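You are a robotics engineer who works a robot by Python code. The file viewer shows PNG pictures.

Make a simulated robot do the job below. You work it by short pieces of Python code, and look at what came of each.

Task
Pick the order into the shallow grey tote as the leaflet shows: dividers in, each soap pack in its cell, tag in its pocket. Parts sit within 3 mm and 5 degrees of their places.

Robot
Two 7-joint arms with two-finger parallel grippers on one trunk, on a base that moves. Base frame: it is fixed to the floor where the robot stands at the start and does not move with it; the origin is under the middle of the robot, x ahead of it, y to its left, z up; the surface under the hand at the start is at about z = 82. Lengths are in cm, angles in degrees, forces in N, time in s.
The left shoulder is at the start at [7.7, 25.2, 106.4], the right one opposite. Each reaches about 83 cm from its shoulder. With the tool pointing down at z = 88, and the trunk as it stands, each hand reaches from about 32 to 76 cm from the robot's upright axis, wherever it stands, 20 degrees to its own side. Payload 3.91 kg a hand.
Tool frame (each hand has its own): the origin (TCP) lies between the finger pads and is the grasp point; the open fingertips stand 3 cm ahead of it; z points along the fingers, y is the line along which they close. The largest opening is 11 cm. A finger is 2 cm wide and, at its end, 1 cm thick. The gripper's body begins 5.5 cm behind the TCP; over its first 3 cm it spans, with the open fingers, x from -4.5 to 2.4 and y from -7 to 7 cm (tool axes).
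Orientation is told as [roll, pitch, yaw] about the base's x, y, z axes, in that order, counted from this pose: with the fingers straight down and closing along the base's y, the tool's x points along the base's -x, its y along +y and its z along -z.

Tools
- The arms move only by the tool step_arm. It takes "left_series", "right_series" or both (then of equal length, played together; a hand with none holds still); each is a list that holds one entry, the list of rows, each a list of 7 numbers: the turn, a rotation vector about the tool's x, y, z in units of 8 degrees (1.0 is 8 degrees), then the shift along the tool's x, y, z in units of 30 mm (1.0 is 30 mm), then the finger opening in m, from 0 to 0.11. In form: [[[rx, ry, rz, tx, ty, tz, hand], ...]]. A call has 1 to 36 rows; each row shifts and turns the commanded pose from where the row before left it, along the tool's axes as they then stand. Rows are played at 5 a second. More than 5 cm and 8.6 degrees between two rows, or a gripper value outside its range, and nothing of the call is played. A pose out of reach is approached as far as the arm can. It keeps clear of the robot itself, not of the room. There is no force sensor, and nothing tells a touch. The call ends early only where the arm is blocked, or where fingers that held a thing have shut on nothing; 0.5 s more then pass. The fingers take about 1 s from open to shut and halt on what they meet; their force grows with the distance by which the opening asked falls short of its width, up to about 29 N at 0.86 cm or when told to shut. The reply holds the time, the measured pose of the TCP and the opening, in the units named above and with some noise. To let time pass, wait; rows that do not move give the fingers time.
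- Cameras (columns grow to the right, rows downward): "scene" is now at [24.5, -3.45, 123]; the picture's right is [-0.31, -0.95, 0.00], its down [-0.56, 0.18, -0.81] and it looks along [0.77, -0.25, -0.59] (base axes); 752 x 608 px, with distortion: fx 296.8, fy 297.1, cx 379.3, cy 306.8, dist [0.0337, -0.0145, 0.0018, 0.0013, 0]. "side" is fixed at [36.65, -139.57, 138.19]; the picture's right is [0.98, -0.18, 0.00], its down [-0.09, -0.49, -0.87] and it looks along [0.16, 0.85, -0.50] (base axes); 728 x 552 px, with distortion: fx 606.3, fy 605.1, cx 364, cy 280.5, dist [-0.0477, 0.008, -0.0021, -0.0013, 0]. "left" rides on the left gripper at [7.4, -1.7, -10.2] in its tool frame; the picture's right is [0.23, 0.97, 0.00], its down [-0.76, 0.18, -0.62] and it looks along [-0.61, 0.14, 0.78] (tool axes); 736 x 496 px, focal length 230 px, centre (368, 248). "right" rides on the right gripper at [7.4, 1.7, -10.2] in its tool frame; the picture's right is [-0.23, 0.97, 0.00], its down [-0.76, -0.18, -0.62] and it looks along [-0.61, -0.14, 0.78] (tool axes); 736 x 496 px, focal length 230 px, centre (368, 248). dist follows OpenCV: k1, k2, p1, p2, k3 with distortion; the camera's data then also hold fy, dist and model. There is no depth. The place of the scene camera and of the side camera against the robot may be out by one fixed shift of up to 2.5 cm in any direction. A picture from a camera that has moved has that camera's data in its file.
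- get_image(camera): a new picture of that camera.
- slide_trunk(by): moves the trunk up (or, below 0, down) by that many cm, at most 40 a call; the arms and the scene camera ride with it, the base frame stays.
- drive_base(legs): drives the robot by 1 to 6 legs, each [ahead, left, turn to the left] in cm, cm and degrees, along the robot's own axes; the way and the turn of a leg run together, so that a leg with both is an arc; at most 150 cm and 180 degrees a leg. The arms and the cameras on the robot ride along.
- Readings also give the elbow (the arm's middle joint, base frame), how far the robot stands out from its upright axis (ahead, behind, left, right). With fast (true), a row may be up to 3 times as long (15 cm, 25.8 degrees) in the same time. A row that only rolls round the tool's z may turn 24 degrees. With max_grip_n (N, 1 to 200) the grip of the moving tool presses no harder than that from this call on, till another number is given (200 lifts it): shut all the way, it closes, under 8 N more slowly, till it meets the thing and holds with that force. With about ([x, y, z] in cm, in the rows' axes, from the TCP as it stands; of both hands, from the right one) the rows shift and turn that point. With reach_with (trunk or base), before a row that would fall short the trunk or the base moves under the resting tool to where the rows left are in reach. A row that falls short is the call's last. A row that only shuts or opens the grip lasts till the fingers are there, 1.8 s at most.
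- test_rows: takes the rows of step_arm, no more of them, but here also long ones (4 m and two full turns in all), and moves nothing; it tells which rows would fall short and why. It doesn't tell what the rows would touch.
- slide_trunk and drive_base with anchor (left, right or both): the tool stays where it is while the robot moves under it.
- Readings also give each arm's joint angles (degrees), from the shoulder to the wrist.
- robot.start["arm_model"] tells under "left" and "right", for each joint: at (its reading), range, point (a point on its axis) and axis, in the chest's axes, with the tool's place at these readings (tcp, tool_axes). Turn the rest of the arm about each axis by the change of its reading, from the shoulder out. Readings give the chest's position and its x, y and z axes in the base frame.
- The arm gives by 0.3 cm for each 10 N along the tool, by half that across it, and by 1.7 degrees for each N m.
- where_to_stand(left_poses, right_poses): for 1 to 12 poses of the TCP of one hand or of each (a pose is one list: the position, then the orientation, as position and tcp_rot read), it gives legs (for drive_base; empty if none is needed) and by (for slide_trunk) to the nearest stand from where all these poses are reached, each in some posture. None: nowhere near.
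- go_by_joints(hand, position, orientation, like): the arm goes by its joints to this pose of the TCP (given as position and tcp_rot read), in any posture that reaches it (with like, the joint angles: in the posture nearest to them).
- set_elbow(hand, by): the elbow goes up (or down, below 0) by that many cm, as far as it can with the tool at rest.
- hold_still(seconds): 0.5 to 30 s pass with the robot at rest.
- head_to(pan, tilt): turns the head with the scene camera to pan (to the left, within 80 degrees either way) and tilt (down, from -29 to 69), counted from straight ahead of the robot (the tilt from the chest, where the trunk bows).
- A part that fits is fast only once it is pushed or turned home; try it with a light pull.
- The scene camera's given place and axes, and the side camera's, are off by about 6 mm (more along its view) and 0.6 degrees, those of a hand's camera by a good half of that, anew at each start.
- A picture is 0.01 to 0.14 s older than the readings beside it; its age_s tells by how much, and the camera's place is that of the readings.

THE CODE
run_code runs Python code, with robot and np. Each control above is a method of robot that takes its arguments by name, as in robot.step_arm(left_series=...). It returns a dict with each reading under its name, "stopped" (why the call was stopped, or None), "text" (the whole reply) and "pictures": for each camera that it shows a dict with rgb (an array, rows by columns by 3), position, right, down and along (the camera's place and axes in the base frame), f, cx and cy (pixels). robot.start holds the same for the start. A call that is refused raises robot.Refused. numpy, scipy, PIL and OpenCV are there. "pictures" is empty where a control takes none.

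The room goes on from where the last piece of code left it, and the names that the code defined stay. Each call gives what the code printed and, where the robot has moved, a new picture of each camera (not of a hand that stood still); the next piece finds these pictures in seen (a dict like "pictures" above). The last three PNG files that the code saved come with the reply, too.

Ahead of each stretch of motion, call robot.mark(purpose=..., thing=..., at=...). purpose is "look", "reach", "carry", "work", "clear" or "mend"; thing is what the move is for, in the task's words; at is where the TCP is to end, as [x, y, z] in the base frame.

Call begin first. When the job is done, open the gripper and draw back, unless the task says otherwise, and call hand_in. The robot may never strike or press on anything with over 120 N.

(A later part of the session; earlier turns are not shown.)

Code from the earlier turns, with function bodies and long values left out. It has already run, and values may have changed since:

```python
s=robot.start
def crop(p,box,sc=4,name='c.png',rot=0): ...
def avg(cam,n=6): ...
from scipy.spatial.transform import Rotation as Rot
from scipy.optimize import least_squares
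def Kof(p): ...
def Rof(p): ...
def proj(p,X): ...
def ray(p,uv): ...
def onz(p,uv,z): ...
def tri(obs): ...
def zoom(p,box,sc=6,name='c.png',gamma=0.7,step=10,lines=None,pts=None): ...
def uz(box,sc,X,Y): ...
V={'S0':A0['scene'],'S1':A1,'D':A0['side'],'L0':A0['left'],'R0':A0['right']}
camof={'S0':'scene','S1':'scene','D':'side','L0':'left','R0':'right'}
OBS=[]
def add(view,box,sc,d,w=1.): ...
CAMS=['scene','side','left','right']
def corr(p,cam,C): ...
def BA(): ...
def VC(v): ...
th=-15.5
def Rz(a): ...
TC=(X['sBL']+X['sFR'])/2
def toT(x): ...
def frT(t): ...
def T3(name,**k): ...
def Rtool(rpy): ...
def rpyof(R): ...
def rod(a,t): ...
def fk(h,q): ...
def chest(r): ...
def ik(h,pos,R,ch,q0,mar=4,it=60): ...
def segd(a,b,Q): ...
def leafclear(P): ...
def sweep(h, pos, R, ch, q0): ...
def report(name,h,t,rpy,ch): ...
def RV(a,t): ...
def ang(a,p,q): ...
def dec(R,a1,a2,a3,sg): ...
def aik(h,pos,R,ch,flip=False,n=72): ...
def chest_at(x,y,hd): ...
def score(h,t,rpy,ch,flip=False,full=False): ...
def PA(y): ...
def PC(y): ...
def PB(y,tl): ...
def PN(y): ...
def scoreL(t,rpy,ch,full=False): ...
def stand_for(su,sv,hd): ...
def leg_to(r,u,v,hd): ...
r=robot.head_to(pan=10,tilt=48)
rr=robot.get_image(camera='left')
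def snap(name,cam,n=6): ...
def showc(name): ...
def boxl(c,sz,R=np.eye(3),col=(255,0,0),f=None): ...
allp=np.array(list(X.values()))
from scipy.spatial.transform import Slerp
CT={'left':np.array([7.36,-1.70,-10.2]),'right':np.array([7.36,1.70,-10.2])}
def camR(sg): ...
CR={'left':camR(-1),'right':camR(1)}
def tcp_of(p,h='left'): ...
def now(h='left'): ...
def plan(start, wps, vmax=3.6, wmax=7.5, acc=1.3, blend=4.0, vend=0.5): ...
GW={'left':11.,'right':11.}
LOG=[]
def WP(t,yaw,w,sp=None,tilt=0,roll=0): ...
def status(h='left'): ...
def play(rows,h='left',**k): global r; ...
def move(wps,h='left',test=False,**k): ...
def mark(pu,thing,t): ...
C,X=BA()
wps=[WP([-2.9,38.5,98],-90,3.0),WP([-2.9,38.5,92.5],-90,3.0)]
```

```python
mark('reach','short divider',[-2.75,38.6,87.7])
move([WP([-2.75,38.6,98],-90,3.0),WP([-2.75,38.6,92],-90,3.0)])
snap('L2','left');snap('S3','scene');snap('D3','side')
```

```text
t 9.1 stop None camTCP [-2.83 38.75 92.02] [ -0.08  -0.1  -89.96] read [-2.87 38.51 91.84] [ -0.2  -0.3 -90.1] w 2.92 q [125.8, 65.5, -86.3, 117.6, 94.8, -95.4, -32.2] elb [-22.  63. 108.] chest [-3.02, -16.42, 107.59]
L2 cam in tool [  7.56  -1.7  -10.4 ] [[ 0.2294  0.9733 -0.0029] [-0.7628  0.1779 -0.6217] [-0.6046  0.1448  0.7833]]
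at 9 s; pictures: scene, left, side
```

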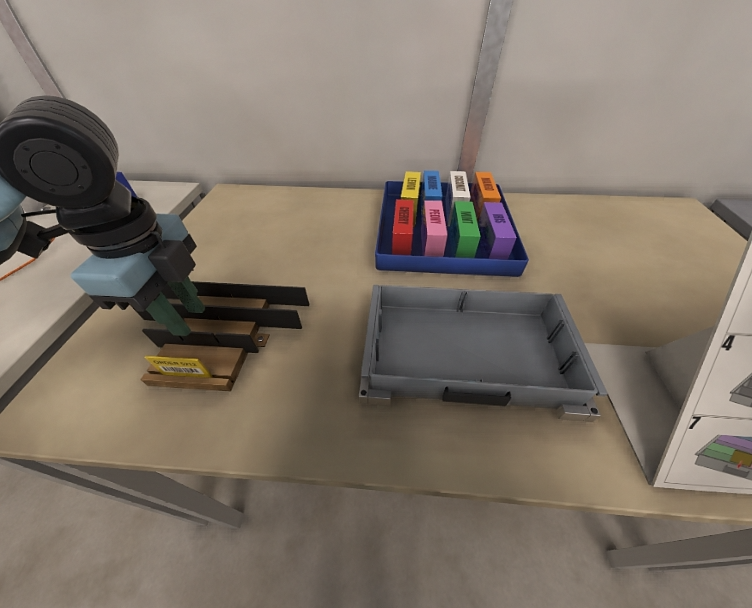

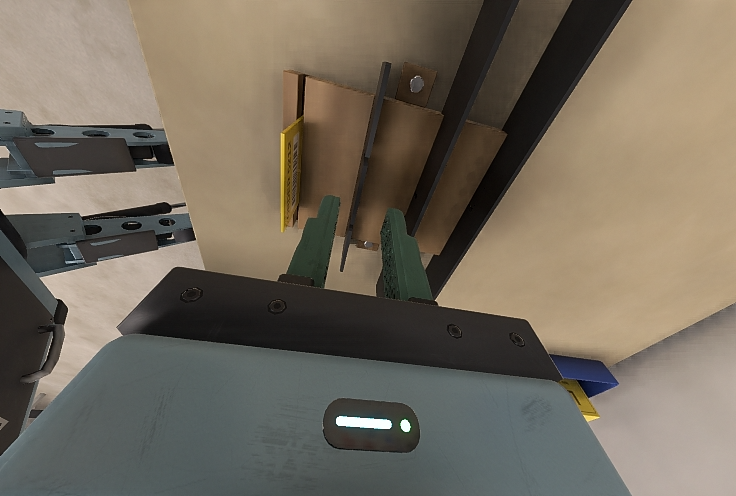

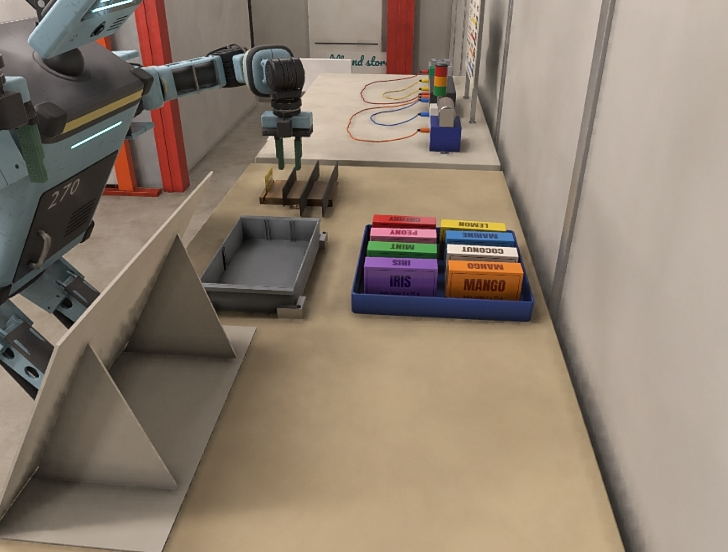

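```python
allp=np.array(list(X.values()))
zoom(VC('L2'),(270,50,450,170),7,'a.png',pts=allp,gamma=.6)
zoom(VC('L2'),(270,165,450,295),7,'b.png',pts=allp,gamma=.6)
zoom(VC('D3'),(250,120,350,220),9,'c.png',pts=allp)
```

```text
at 9 s; pictures: a.png, b.png, c.png
```

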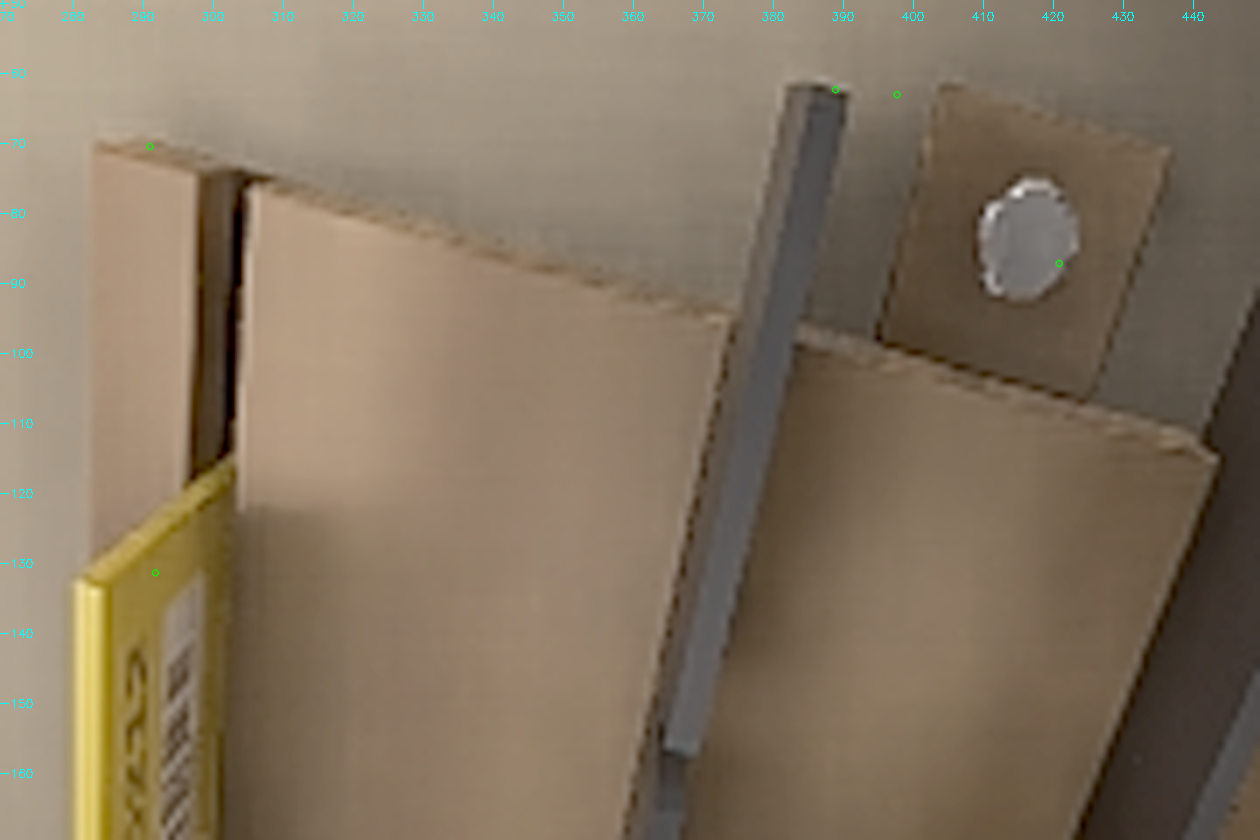

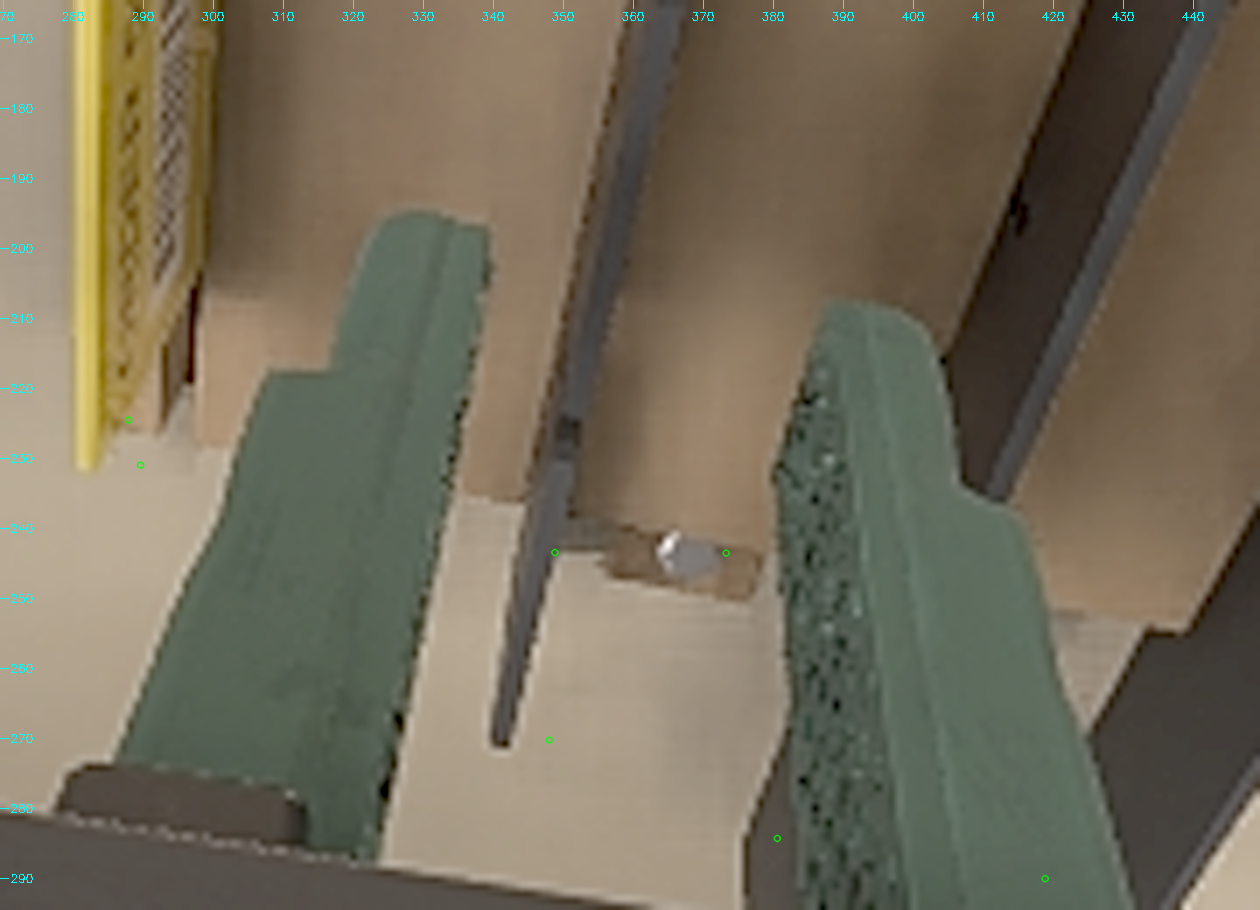

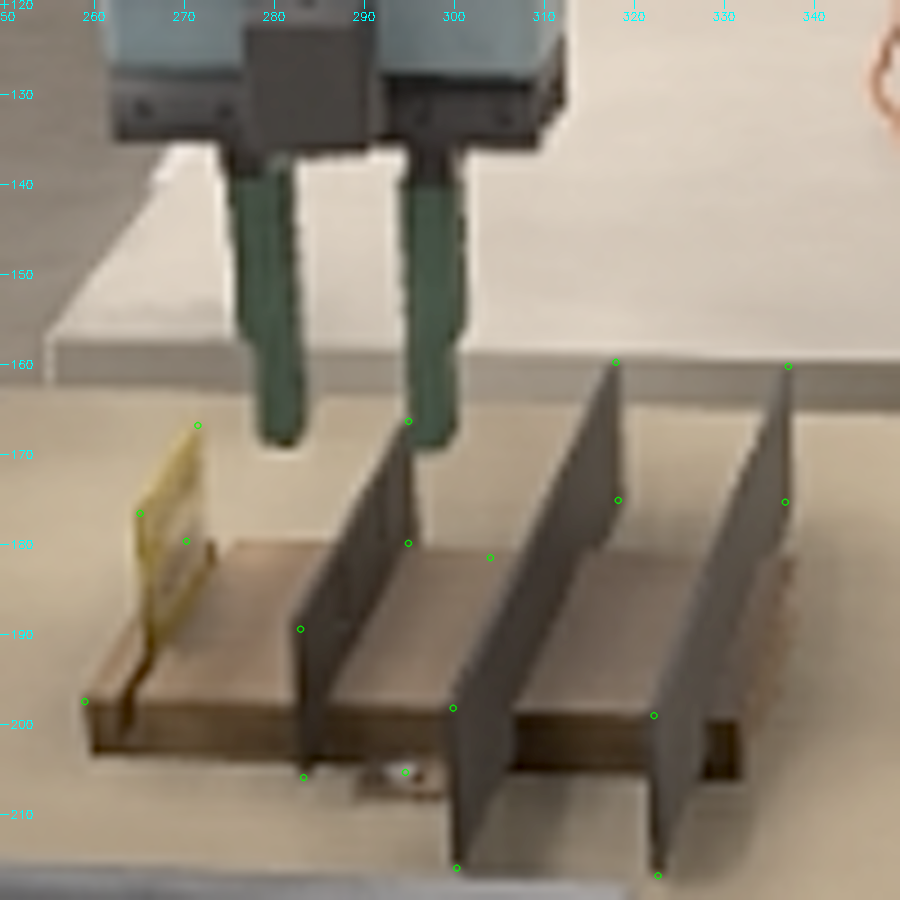

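```python
zoom(VC('L0'),(215,165,305,255),10,'a.png',gamma=.6)
zoom(VC('L0'),(420,205,510,295),10,'b.png',gamma=.6)
zoom(VC('S3'),(120,265,320,400),6,'c.png',gamma=.6,pts=allp)
```

```text
at 9 s; pictures: a.png, b.png, c.png
```

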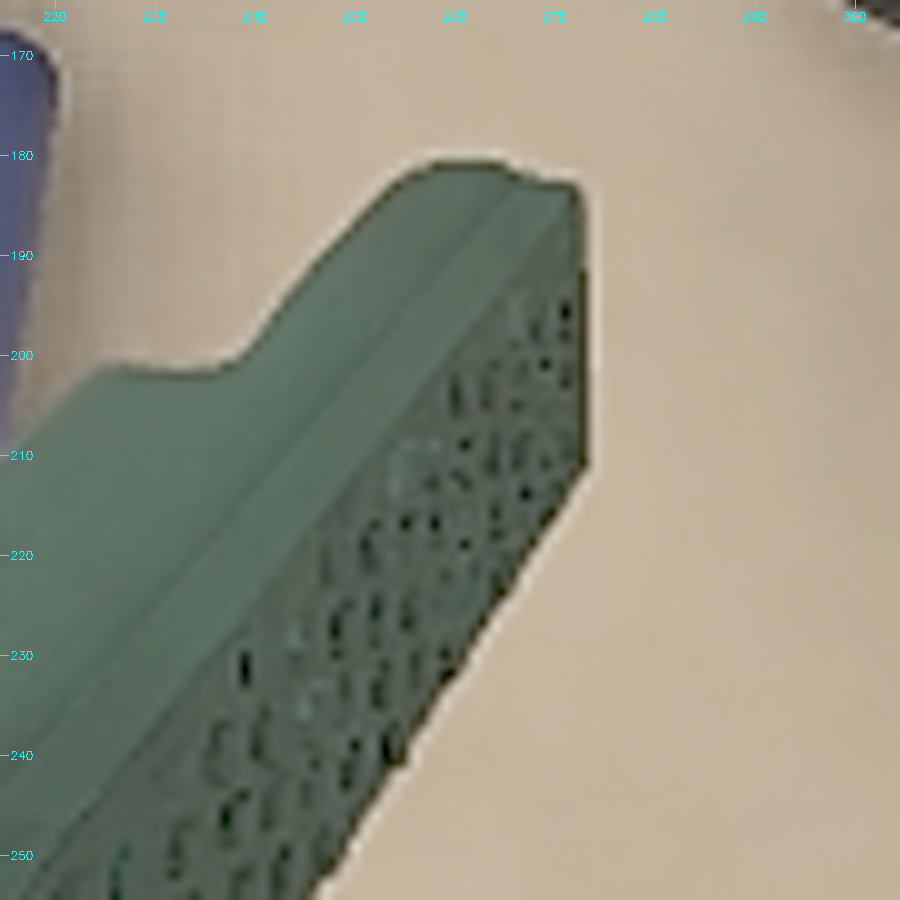

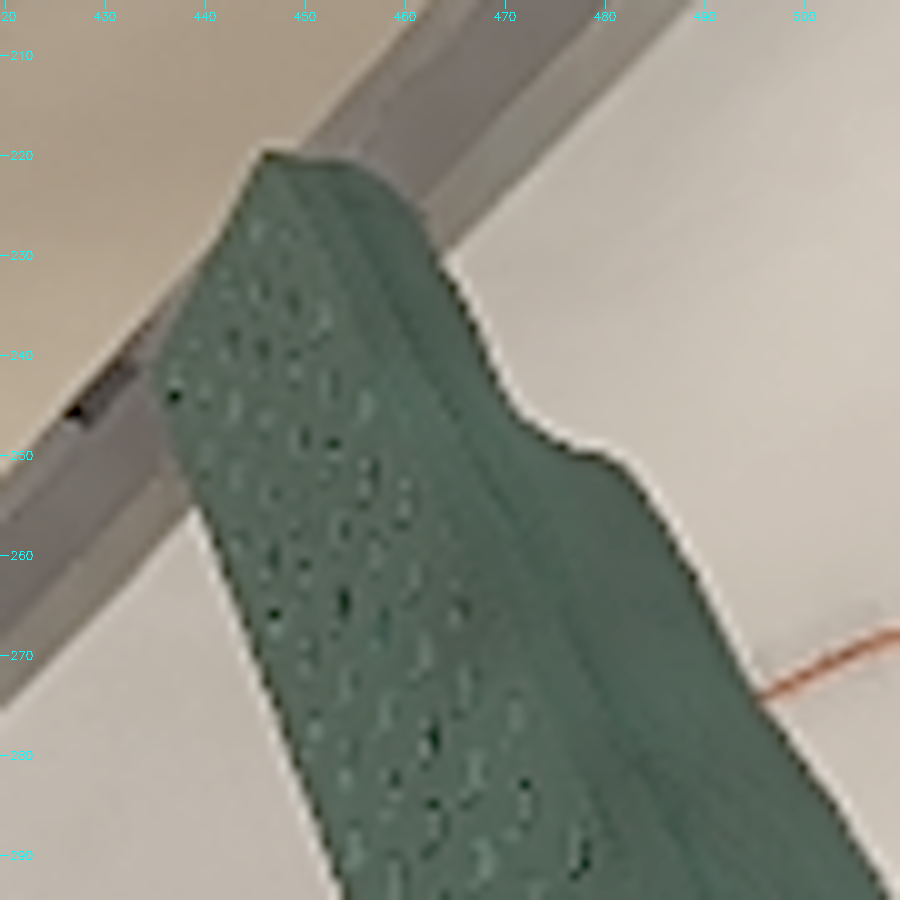

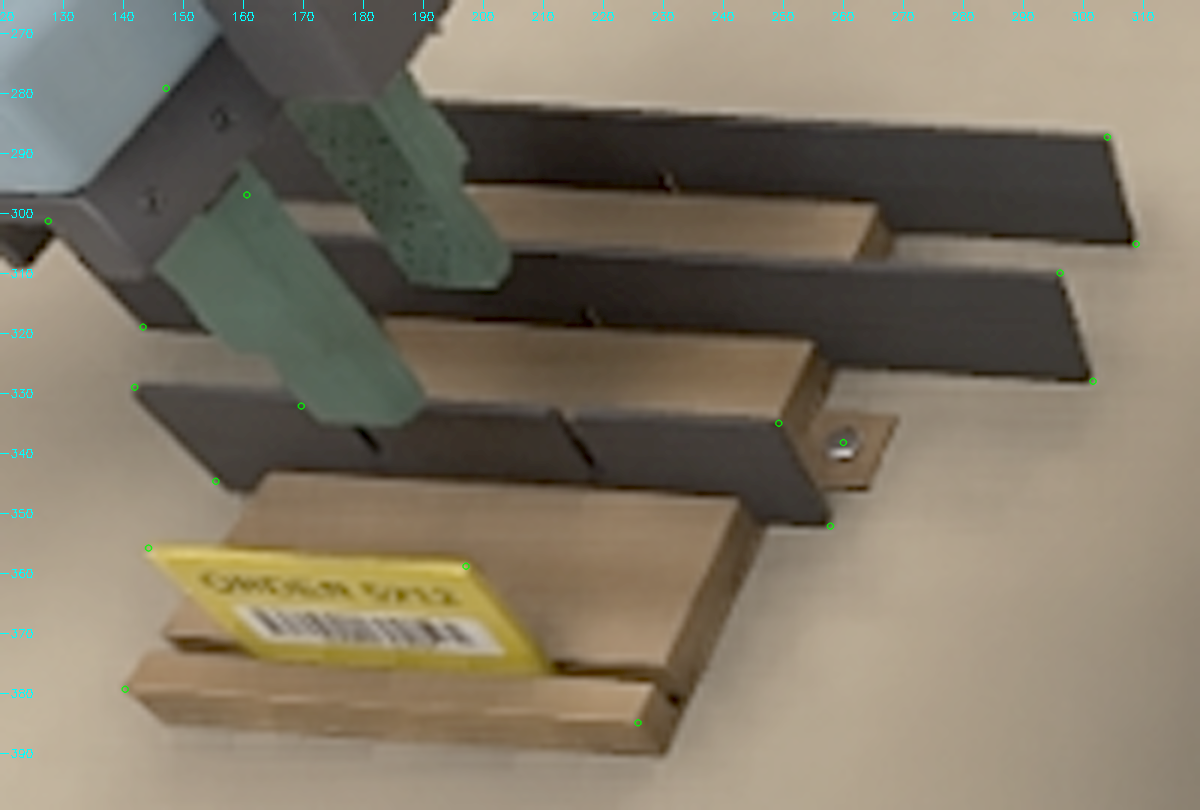

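```python
OBS[:]=[o for o in OBS if o[1] not in('d1BL',) and not(o[1]=='rsL' and o[0]=='S0')]
add('L2',(270,50),7,dict(rFL=(92,150),rsL=(1028,240),d1TL=(830,96),tTL=(88,582)),w=.5)
add('L2',(270,165),7,dict(d1TR=(501,747),tTR=(87,471),rsR=(688,555)),w=.5)
add('S3',(120,265),6,dict(d3TR=(1108,137),d3BR=(1135,243),d2TR=(1061,272),d2BR=(1092,381),d1TR=(779,420),d1BR=(833,525),d1TL=(135,384),rsR=(843,442),tTL=(144,545),tTR=(468,563),rFL=(123,686),rFR=(640,721)))
# fingertip corners: view, sign x, sign y, width, pixel
FO=[('L0',1,-1,11.0,uz((215,165),10,581,186)),('L0',-1,-1,11.0,uz((215,165),10,590,467)),('L0',1,1,11.0,uz((420,205),10,263,149)),('L0',-1,1,11.0,uz((420,205),10,148,378)),
('L2',1,-1,2.92,uz((270,165),7,491,227)),('L2',1,1,2.92,uz((270,165),7,823,300)),('L2',-1,1,2.92,uz((270,165),7,772,475)),
('S3',1,1,2.92,uz((120,265),6,416,287)),('S3',-1,1,2.92,uz((120,265),6,499,291))]
stand={v:0 for v in V}
for v in('L1','R1','S2','L2','S3'): stand[v]=1
def corr(p,cam,C,st=0):
    q=dict(p); R=Rof(p); e=C[cam]
    sh=C.get('sh_'+cam,np.zeros(3))
    pos=p['position']+R@e[:3]+sh
    R2=R@Rot.from_rotvec(np.radians(e[3:6])).as_matrix()
    if cam!='side' and st!=1:
        o=C['st%d'%st];Ro=Rz(o[2]);pos=TC+Ro@(pos-TC)+[o[0],o[1],0];R2=Ro@R2
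    q['position']=pos;q['right'],q['down'],q['along']=R2.T
    if cam in('left','right'): q['cx']=p['cx']-.5; q['cy']=p['cy']-.5
    return q
def VC(v): return corr(V[v],camof[v],C,stand.get(v,1))
def BA(so=0.3,verbose=True):
    names=sorted({o[1] for o in OBS if sum(1 for u in OBS if u[1]==o[1])>1})
    X0=np.array([tri([(V[o[0]],o[2]) for o in OBS if o[1]==n])[0] for n in names])
    ix={n:i for i,n in enumerate(names)}
    G={v:[o for o in OBS if o[0]==v and o[1] in ix] for v in V};G={v:g for v,g in G.items() if g}
    def unpack(x):
        C={c:x[6*i:6*i+6] for i,c in enumerate(CAMS)}; C['sh_scene']=x[24:27]; C['sh_side']=x[27:30];C['st0']=x[30:33];C['fin']=x[33:36]
        return C,x[36:].reshape(-1,3)
    def fres(C):
        o=[]
        for v,sx,sy,w,uv in FO:
            p,R=tcp_of(V[v] if camof[v]=='left' else V[PAIR[v]]);f=C['fin']
            o.append(proj(corr(V[v],camof[v],C,1),p+R@np.array([sx*(1+f[0]),sy*(w/2+f[1]),3+f[2]]))[0]-uv)
        return np.array(o)
    def res(x):
        C,X=unpack(x); r=[]
        for v,os_ in G.items():
            r.append(((proj(corr(V[v],camof[v],C,stand.get(v,1)),X[[ix[o[1]] for o in os_]])-np.array([o[2] for o in os_]))*np.array([o[3] for o in os_])[:,None]).ravel()/0.4)
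        for c in CAMS:
            k=1 if c in('scene','side') else .55
            r.append(C[c]/(k*np.array([.35,.35,.5,.35,.35,.35])))
        r+= [C['sh_scene']/1.2,C['sh_side']/1.2,C['st0']/so,C['fin']/[.05,.03,.08],fres(C).ravel()/.4]
        return np.concatenate(r)
    sol=least_squares(res,np.r_[np.zeros(36),X0.ravel()],loss='soft_l1',f_scale=2)
    C,X=unpack(sol.x);print('cost',sol.cost)
    for v,os_ in G.items():
        e=proj(corr(V[v],camof[v],C,stand.get(v,1)),X[[ix[o[1]] for o in os_]])-np.array([o[2] for o in os_])
        if verbose: print(v,'rms',np.sqrt((e**2).mean()).round(2),[(o[1],a.round(1)) for o,a in zip(os_,e) if np.abs(a).max()>1])
    print(fres(C).T)
    return C,{n:X[i] for n,i in ix.items()}
PAIR={'S3':'L2','D3':'L2'}
for so in(0.01,0.4):
    C,X=BA(so);print(C)
    for n in X:
        if n[0] in 'dstr': print(n,toT(X[n]),end='; ')
    print()
```

```text
cost 113.05153001121559
S0 rms 0.25 []
S1 rms 0.29 []
D rms 0.19 []
L0 rms 0.32 [('tTR', array([ 1.3, -0.3])), ('marineFR', array([ 0.1, -1.2]))]
R0 rms 0.24 []
L1 rms 0.25 []
S2 rms 0.3 []
L2 rms 0.5 [('d1TR', array([1.1, 0.4]))]
S3 rms 0.22 []
[[-0.38 -0.55  0.07 -0.42  0.32  0.   -0.71 -0.71 -0.99]
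 [-0.26 -0.11  0.05 -0.04  0.18 -0.32 -0.73 -0.2  -0.15]]
{'scene': array([ 0.01, -0.39, -0.51, -0.  , -0.26,  0.32]), 'side': array([ 0.08,  0.08,  0.07,  0.18, -0.25, -0.14]), 'left': array([ 0.4 , -0.33, -0.01, -0.35,  0.14, -0.04]), 'right': array([-0.28,  0.1 , -0.42, -0.1 ,  0.23, -0.02]), 'sh_scene': array([ 0.42, -0.26, -0.85]), 'sh_side': array([ 0.98, -0.3 , -1.1 ]), 'st0': array([-0.  ,  0.01,  0.  ]), 'fin': array([-0.02,  0.05, -0.  ])}
d1BR [-3.15 31.05 82.67]; d1TL [-3.14 46.58 86.95]; d1TR [-2.99 31.08 86.77]; d2BL [ 1.73 51.99 82.88]; d2BR [ 1.84 25.66 82.67]; d2TL [ 1.82 52.   87.04]; d2TR [ 1.97 25.65 86.93]; d3BL [ 6.63 51.89 83.03]; d3BR [ 6.88 25.71 82.64]; d3TL [ 6.8  51.97 87.07]; d3TR [ 6.92 25.71 86.89]; rFL [-9.26 44.75 83.91]; rFR [-9.25 32.86 83.84]; rsL [-0.61 46.03 82.36]; rsR [-0.62 31.66 82.66]; sBL [ 8.87 14.41 84.2 ]; sFL [-9.07 14.34 84.05]; sFR [ -9.08 -14.42  84.07]; tTL [-8.08 42.36 88.14]; tTR [-8.04 35.44 88.1 ]; 
cost 107.26445323539338
S0 rms 0.24 []
S1 rms 0.28 []
D rms 0.19 []
L0 rms 0.29 [('marineFR', array([ 0.1, -1.2]))]
R0 rms 0.24 []
L1 rms 0.26 []
S2 rms 0.32 []
L2 rms 0.34 []
S3 rms 0.24 []
[[-0.06 -0.29  0.02 -0.52  0.32  0.22 -0.55 -0.45 -0.71]
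 [-0.32 -0.17  0.18  0.08  0.15 -0.22 -0.64 -0.4  -0.34]]
{'scene': array([-0.01, -0.18, -0.42,  0.06, -0.33,  0.26]), 'side': array([ 0.08,  0.08,  0.04,  0.13, -0.23, -0.18]), 'left': array([ 0.4 , -0.35, -0.06, -0.4 ,  0.13, -0.14]), 'right': array([-0.41,  0.17, -0.4 , -0.14,  0.28, -0.11]), 'sh_scene': array([ 0.4 , -0.38, -0.62]), 'sh_side': array([ 0.91, -0.41, -0.94]), 'st0': array([-0.09,  0.11, -0.07]), 'fin': array([-0.02,  0.06,  0.01])}
d1BR [-3.17 31.06 82.63]; d1TL [-3.17 46.62 86.91]; d1TR [-3.02 31.09 86.75]; d2BL [ 1.71 52.04 82.84]; d2BR [ 1.83 25.66 82.64]; d2TL [ 1.79 52.05 87.  ]; d2TR [ 1.96 25.66 86.91]; d3BL [ 6.62 51.94 82.99]; d3BR [ 6.88 25.72 82.63]; d3TL [ 6.79 52.02 87.04]; d3TR [ 6.92 25.72 86.87]; rFL [-9.3  44.78 83.87]; rFR [-9.28 32.87 83.79]; rsL [-0.65 46.06 82.41]; rsR [-0.63 31.66 82.63]; sBL [ 8.87 14.39 84.19]; sFL [-9.09 14.31 84.03]; sFR [ -9.08 -14.47  84.11]; tTL [-8.12 42.38 88.11]; tTR [-8.08 35.44 88.08];
at 9 s; pictures: none, as the robot has not moved
```

```python
def grip(w,h='left',**k):
    play([[0,0,0,0,0,0,w/100]],h,**k)
mark('reach','short divider',[-3.09,38.85,87.8])
p,R=now();rows=plan((p,R,GW['left']),[WP([-3.09,38.85,87.8],-89.6,2.0)])
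play(rows+[[0,0,0,0,0,0,0.0]])
snap('L3','left');snap('S4','scene');snap('D4','side')
```

```text
t 10.6 stop None camTCP [-3.14 38.73 87.58] [ -0.09  -0.17 -89.61] read [-3.01 38.63 87.65] [ -0.1  -0.2 -89.6] w 0.18 q [120.8, 66.1, -88.1, 118.7, 90.0, -90.8, -31.6] elb [-22.  63. 106.] chest [-3.05, -16.41, 107.59]
L3 cam in tool [  7.46  -1.82 -10.13] [[ 0.2267  0.974  -0.0004] [-0.7614  0.177  -0.6236] [-0.6073  0.1417  0.7817]]
at 11 s; pictures: scene, left, side
```

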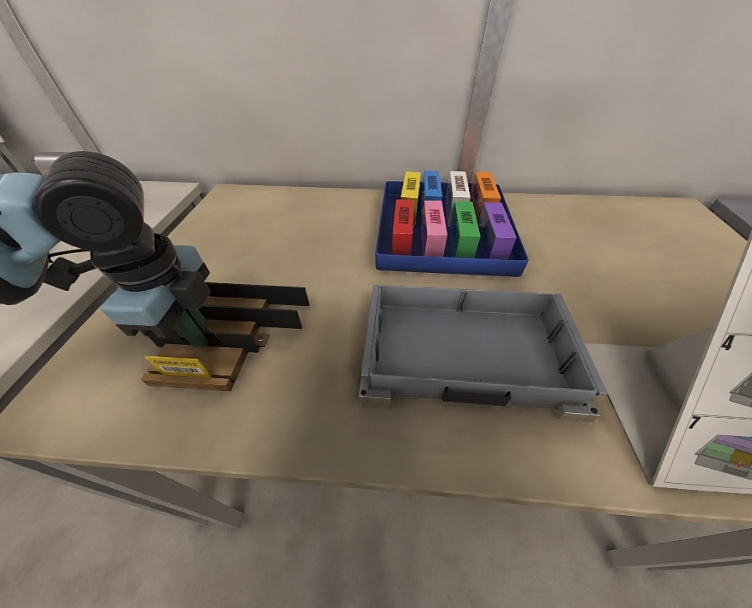

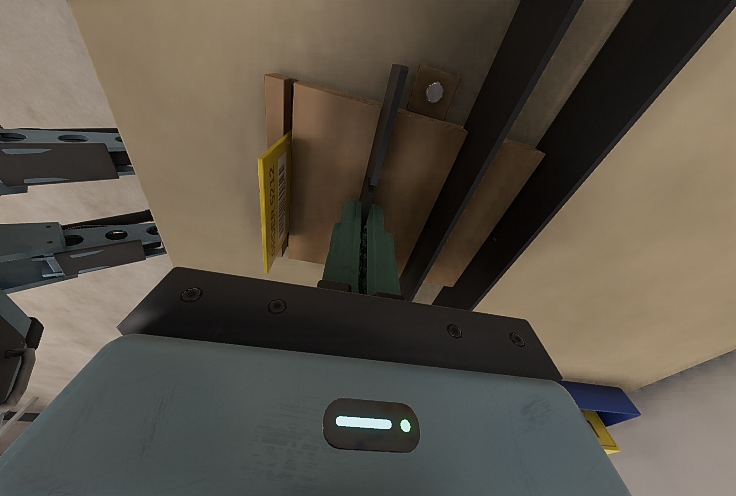

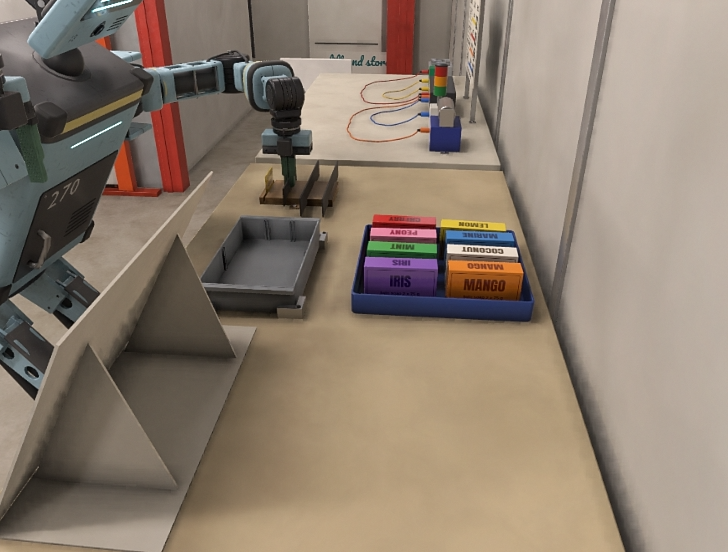

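```python
def fkw(rr,h='left'):
    cp,cR=chest(rr);u,_,vt=np.linalg.svd(cR);cR=u@vt;p,R,_,_=fk(h,rr[h+'_joint angles']);return cp+cR@p,cR@R
for v in('L0','L1','L2','L3'):
    rr=V[v]['r'];a=tcp_of(V[v]);b=fkw(rr)
    print(v,'cam',toT(a[0]),rpyof(a[1]),'read',toT(rr['left_position']),rr['left_tcp_rot'],'fk',toT(b[0]),rpyof(b[1]))
for i in range(3):
    print(robot.get_image(camera='left')['pictures']['left']['position'])
print(seen['left']['position'], V['S2']['position'],V['S3']['position'],V['S4']['position'],V['S2']['along'],V['S4']['along'])
allp=np.array(list(X.values()))
zoom(VC('L3'),(250,50,470,180),6,'a.png',pts=allp,gamma=.55)
zoom(VC('L3'),(250,165,470,305),6,'b.png',pts=allp,gamma=.55)
```

```text
L0 cam [ -3.92  35.71 117.02] [-0.19 -0.03  0.11] read [ -3.99  35.71 116.88] [0.0, 0.0, 0.1] fk [ -3.94  35.66 116.98] [ 0.05 -0.03  0.08]
L1 cam [ -8.12   4.06 117.02] [  0.01  -0.01 -20.9 ] read [ -8.21   3.96 116.97] [0.0, 0.2, -20.9] fk [ -8.18   3.94 117.04] [  0.05  -0.03 -20.87]
L2 cam [-2.83 38.75 92.02] [  -0.08   -0.1  -105.46] read [-2.87 38.51 91.84] [-0.2, -0.3, -105.6] fk [-2.84 38.47 91.99] [  -0.05   -0.2  -105.53]
L3 cam [-3.14 38.73 87.58] [  -0.09   -0.17 -105.11] read [-3.01 38.63 87.65] [-0.1, -0.2, -105.1] fk [-3.11 38.49 87.73] [  -0.05   -0.13 -105.14]
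[45.01  7.17 97.76]
[45.01  7.17 97.76]
[45.01  7.17 97.76]
[45.01  7.17 97.76] [ 14.07 -21.03 120.81] [ 14.07 -21.03 120.83] [ 14.04 -21.02 120.83] [ 0.66 -0.13 -0.74] [ 0.66 -0.13 -0.74]
at 11 s; pictures: a.png, b.png
```

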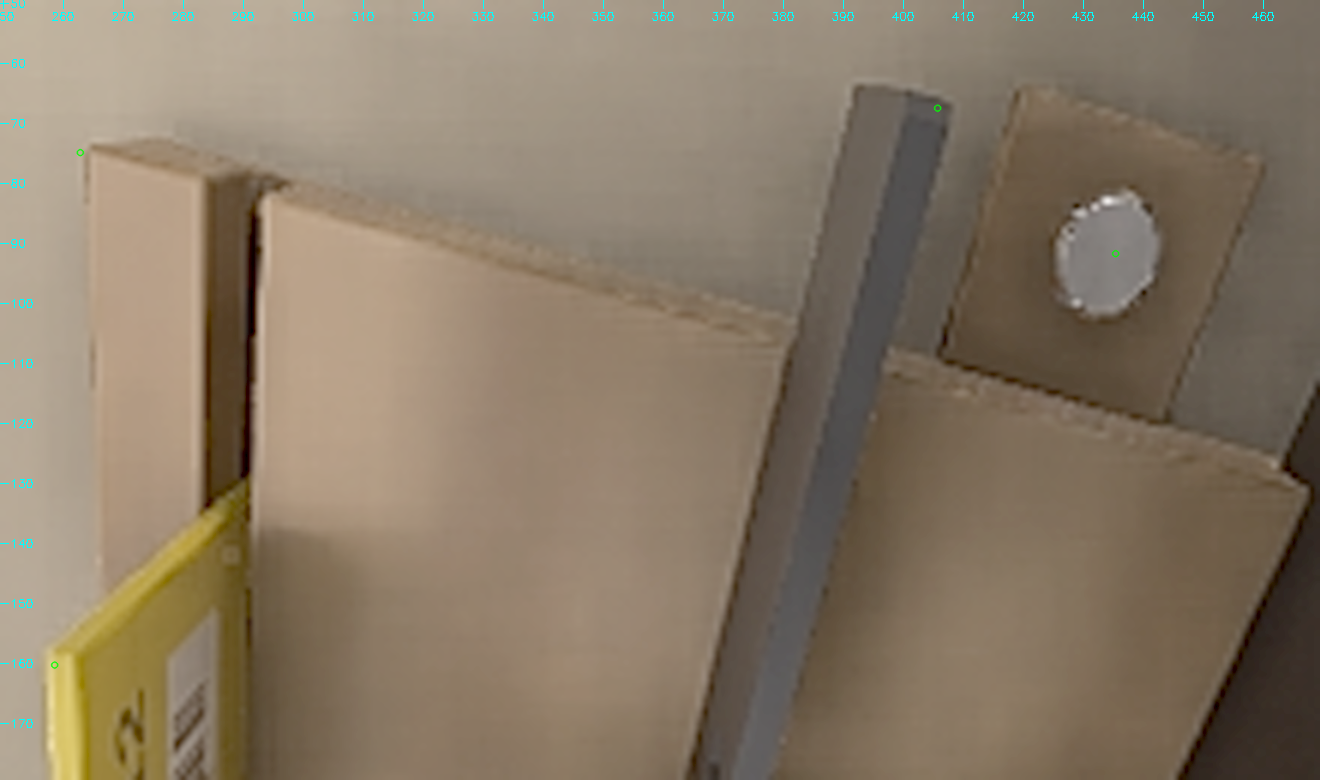

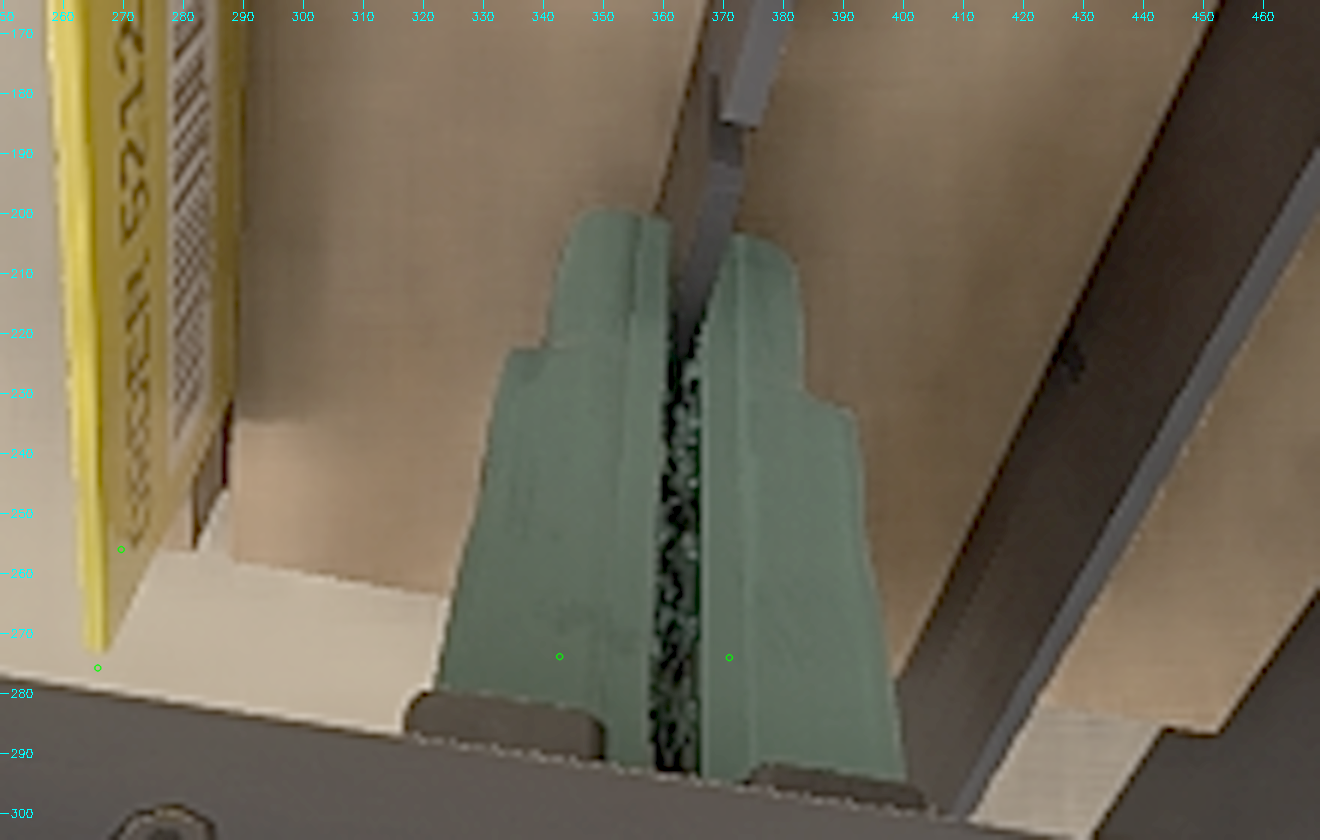

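```python
def setfk(v):
    h=camof[v];p,R=fkw(V[v]['r'],h);V[v]['position']=p+R@CT[h];V[v]['right'],V[v]['down'],V[v]['along']=(R@CR[h]).T
for v in('L0','L1','L2','L3','R0','R1'): setfk(v)
def snap(name,cam,n=6):
    V[name]=avg(cam,n);camof[name]=cam;V[name]['r']={k:v for k,v in r.items() if k!='pictures'}
    if cam in('left','right'): setfk(name)
def now(h='left'): return fkw(r,h)
def status(h='left'):
    p,R=now(h);e=rpyof(Rz(-th)@R)
    print('t',r['time_s'],'stop',r['stopped'],'fk',toT(p),e,'read',toT(r[h+'_position']),'w',r[h+'_width'],'q',r[h+'_joint angles'],'elb',toT(r[h+'_elbow']).round(0),'chest',r['chest position'])
add('L3',(250,50),6,dict(rFL=(86,149),rsL=(1108,254),tTL=(60,656)),w=.5)
add('L3',(250,165),6,dict(tTR=(97,652)),w=.5)
C,X=BA(0.1);print(C)
for n in X:
    if n[0] in 'dstr': print(n,toT(X[n]),end='; ')
print(toT((X['sBL']+X['sFR'])/2))
```

```text
cost 97.03275803890787
S0 rms 0.23 []
S1 rms 0.28 []
D rms 0.2 []
L0 rms 0.27 [('marineFR', array([ 0.1, -1.2]))]
R0 rms 0.24 []
L1 rms 0.25 []
S2 rms 0.15 []
L2 rms 0.38 []
S3 rms 0.21 []
L3 rms 0.28 []
[[ 0.05 -0.08  0.11 -0.33  0.21  0.19 -0.46 -0.1  -0.27]
 [-0.07  0.06  0.02  0.03  0.2  -0.27 -0.62 -0.46 -0.43]]
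{'scene': array([ 0.05, -0.25, -0.4 , -0.03, -0.09,  0.4 ]), 'side': array([ 0.05,  0.08,  0.03,  0.13, -0.1 ,  0.01]), 'left': array([ 0.47, -0.29, -0.09, -0.22, -0.15, -0.05]), 'right': array([-0.3 , -0.05, -0.46,  0.08,  0.09,  0.1 ]), 'sh_scene': array([ 0.35, -0.27, -0.71]), 'sh_side': array([ 0.47, -0.42, -1.04]), 'st0': array([-0.02, -0.07, -0.01]), 'fin': array([-0.02,  0.07, -0.01])}
d1BR [-3.22 30.85 82.64]; d1TL [-3.15 46.36 86.92]; d1TR [-3.07 30.87 86.78]; d2BL [ 1.73 51.77 82.82]; d2BR [ 1.75 25.44 82.64]; d2TL [ 1.82 51.79 86.97]; d2TR [ 1.89 25.44 86.9 ]; d3BL [ 6.64 51.66 82.95]; d3BR [ 6.79 25.48 82.61]; d3TL [ 6.81 51.74 87.01]; d3TR [ 6.84 25.48 86.85]; rFL [-9.28 44.56 83.87]; rFR [-9.32 32.67 83.82]; rsL [-0.67 45.8  82.62]; rsR [-0.69 31.43 82.64]; sBL [ 8.74 14.16 84.18]; sFL [-9.19 14.15 84.04]; sFR [ -9.26 -14.64  84.02]; tTL [-8.11 42.15 88.13]; tTR [-8.1  35.23 88.1 ]; [-0.26 -0.24 84.1 ]
at 11 s; pictures: none, as the robot has not moved
```

```python
mark('carry','short divider',[-0.13,-0.24,87.5])
move([WP([-3.11,38.49,90],-89.6,0,1.5),WP([-3.11,38.49,97],-89.6,0),WP([-0.13,-0.24,97],0,0),WP([-0.13,-0.24,93],0,0)],blend=3)
snap('L4','left');snap('S5','scene');snap('D5','side')
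```

```text
t 14.8 stop None fk [-0.17 -0.31 92.91] [0.3  0.05 0.12] read [-0.12 -0.23 92.92] w 0.18 q [131.3, 0.0, -92.9, 75.0, 99.6, -89.9, 80.3] elb [ -8.  29. 112.] chest [-3.01, -16.43, 107.54]
at 15 s; pictures: scene, left, side
```

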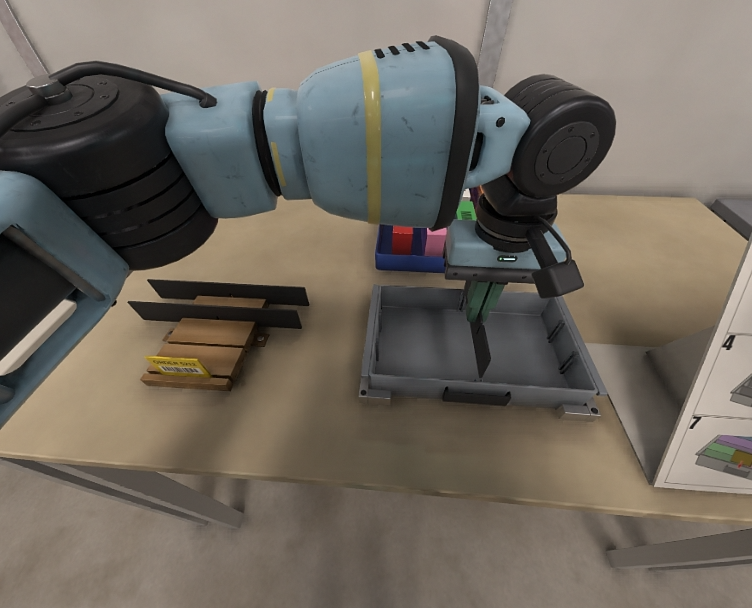

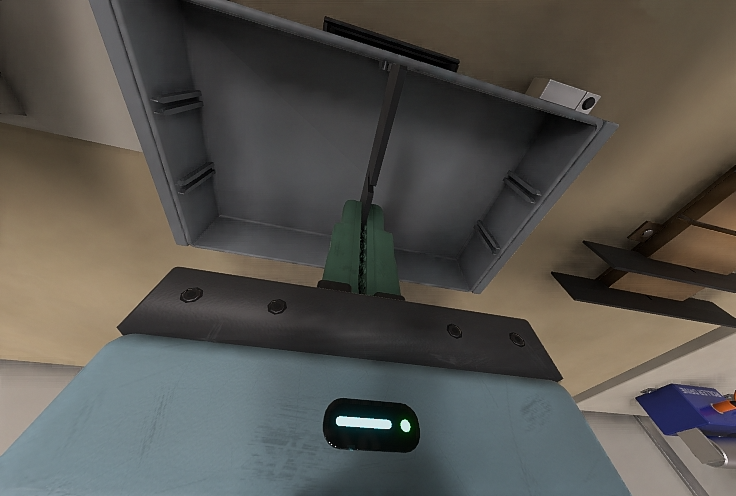

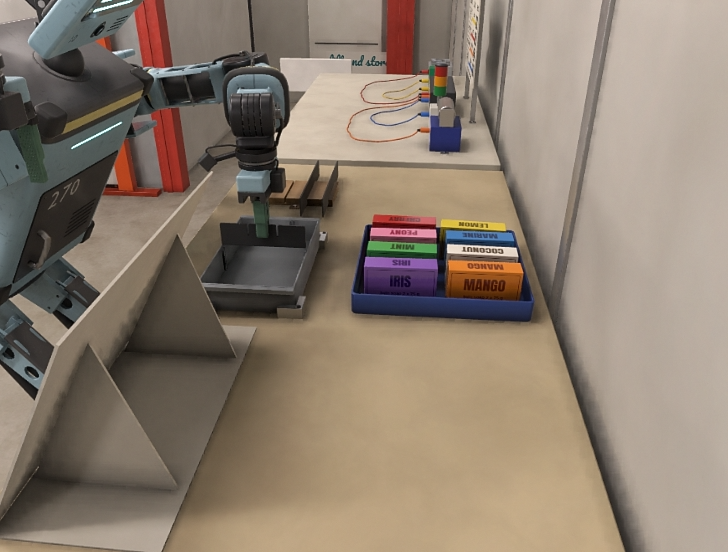

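```python
allp=np.array(list(X.values()))
zoom(VC('L4'),(345,25,435,100),14,'a.png',pts=allp,gamma=.5)
zoom(VC('L4'),(130,70,250,260),6,'b.png',pts=allp,gamma=.5)
zoom(VC('L4'),(450,70,630,305),5,'c.png',pts=allp,gamma=.5)
```

```text
at 15 s; pictures: a.png, b.png, c.png
```

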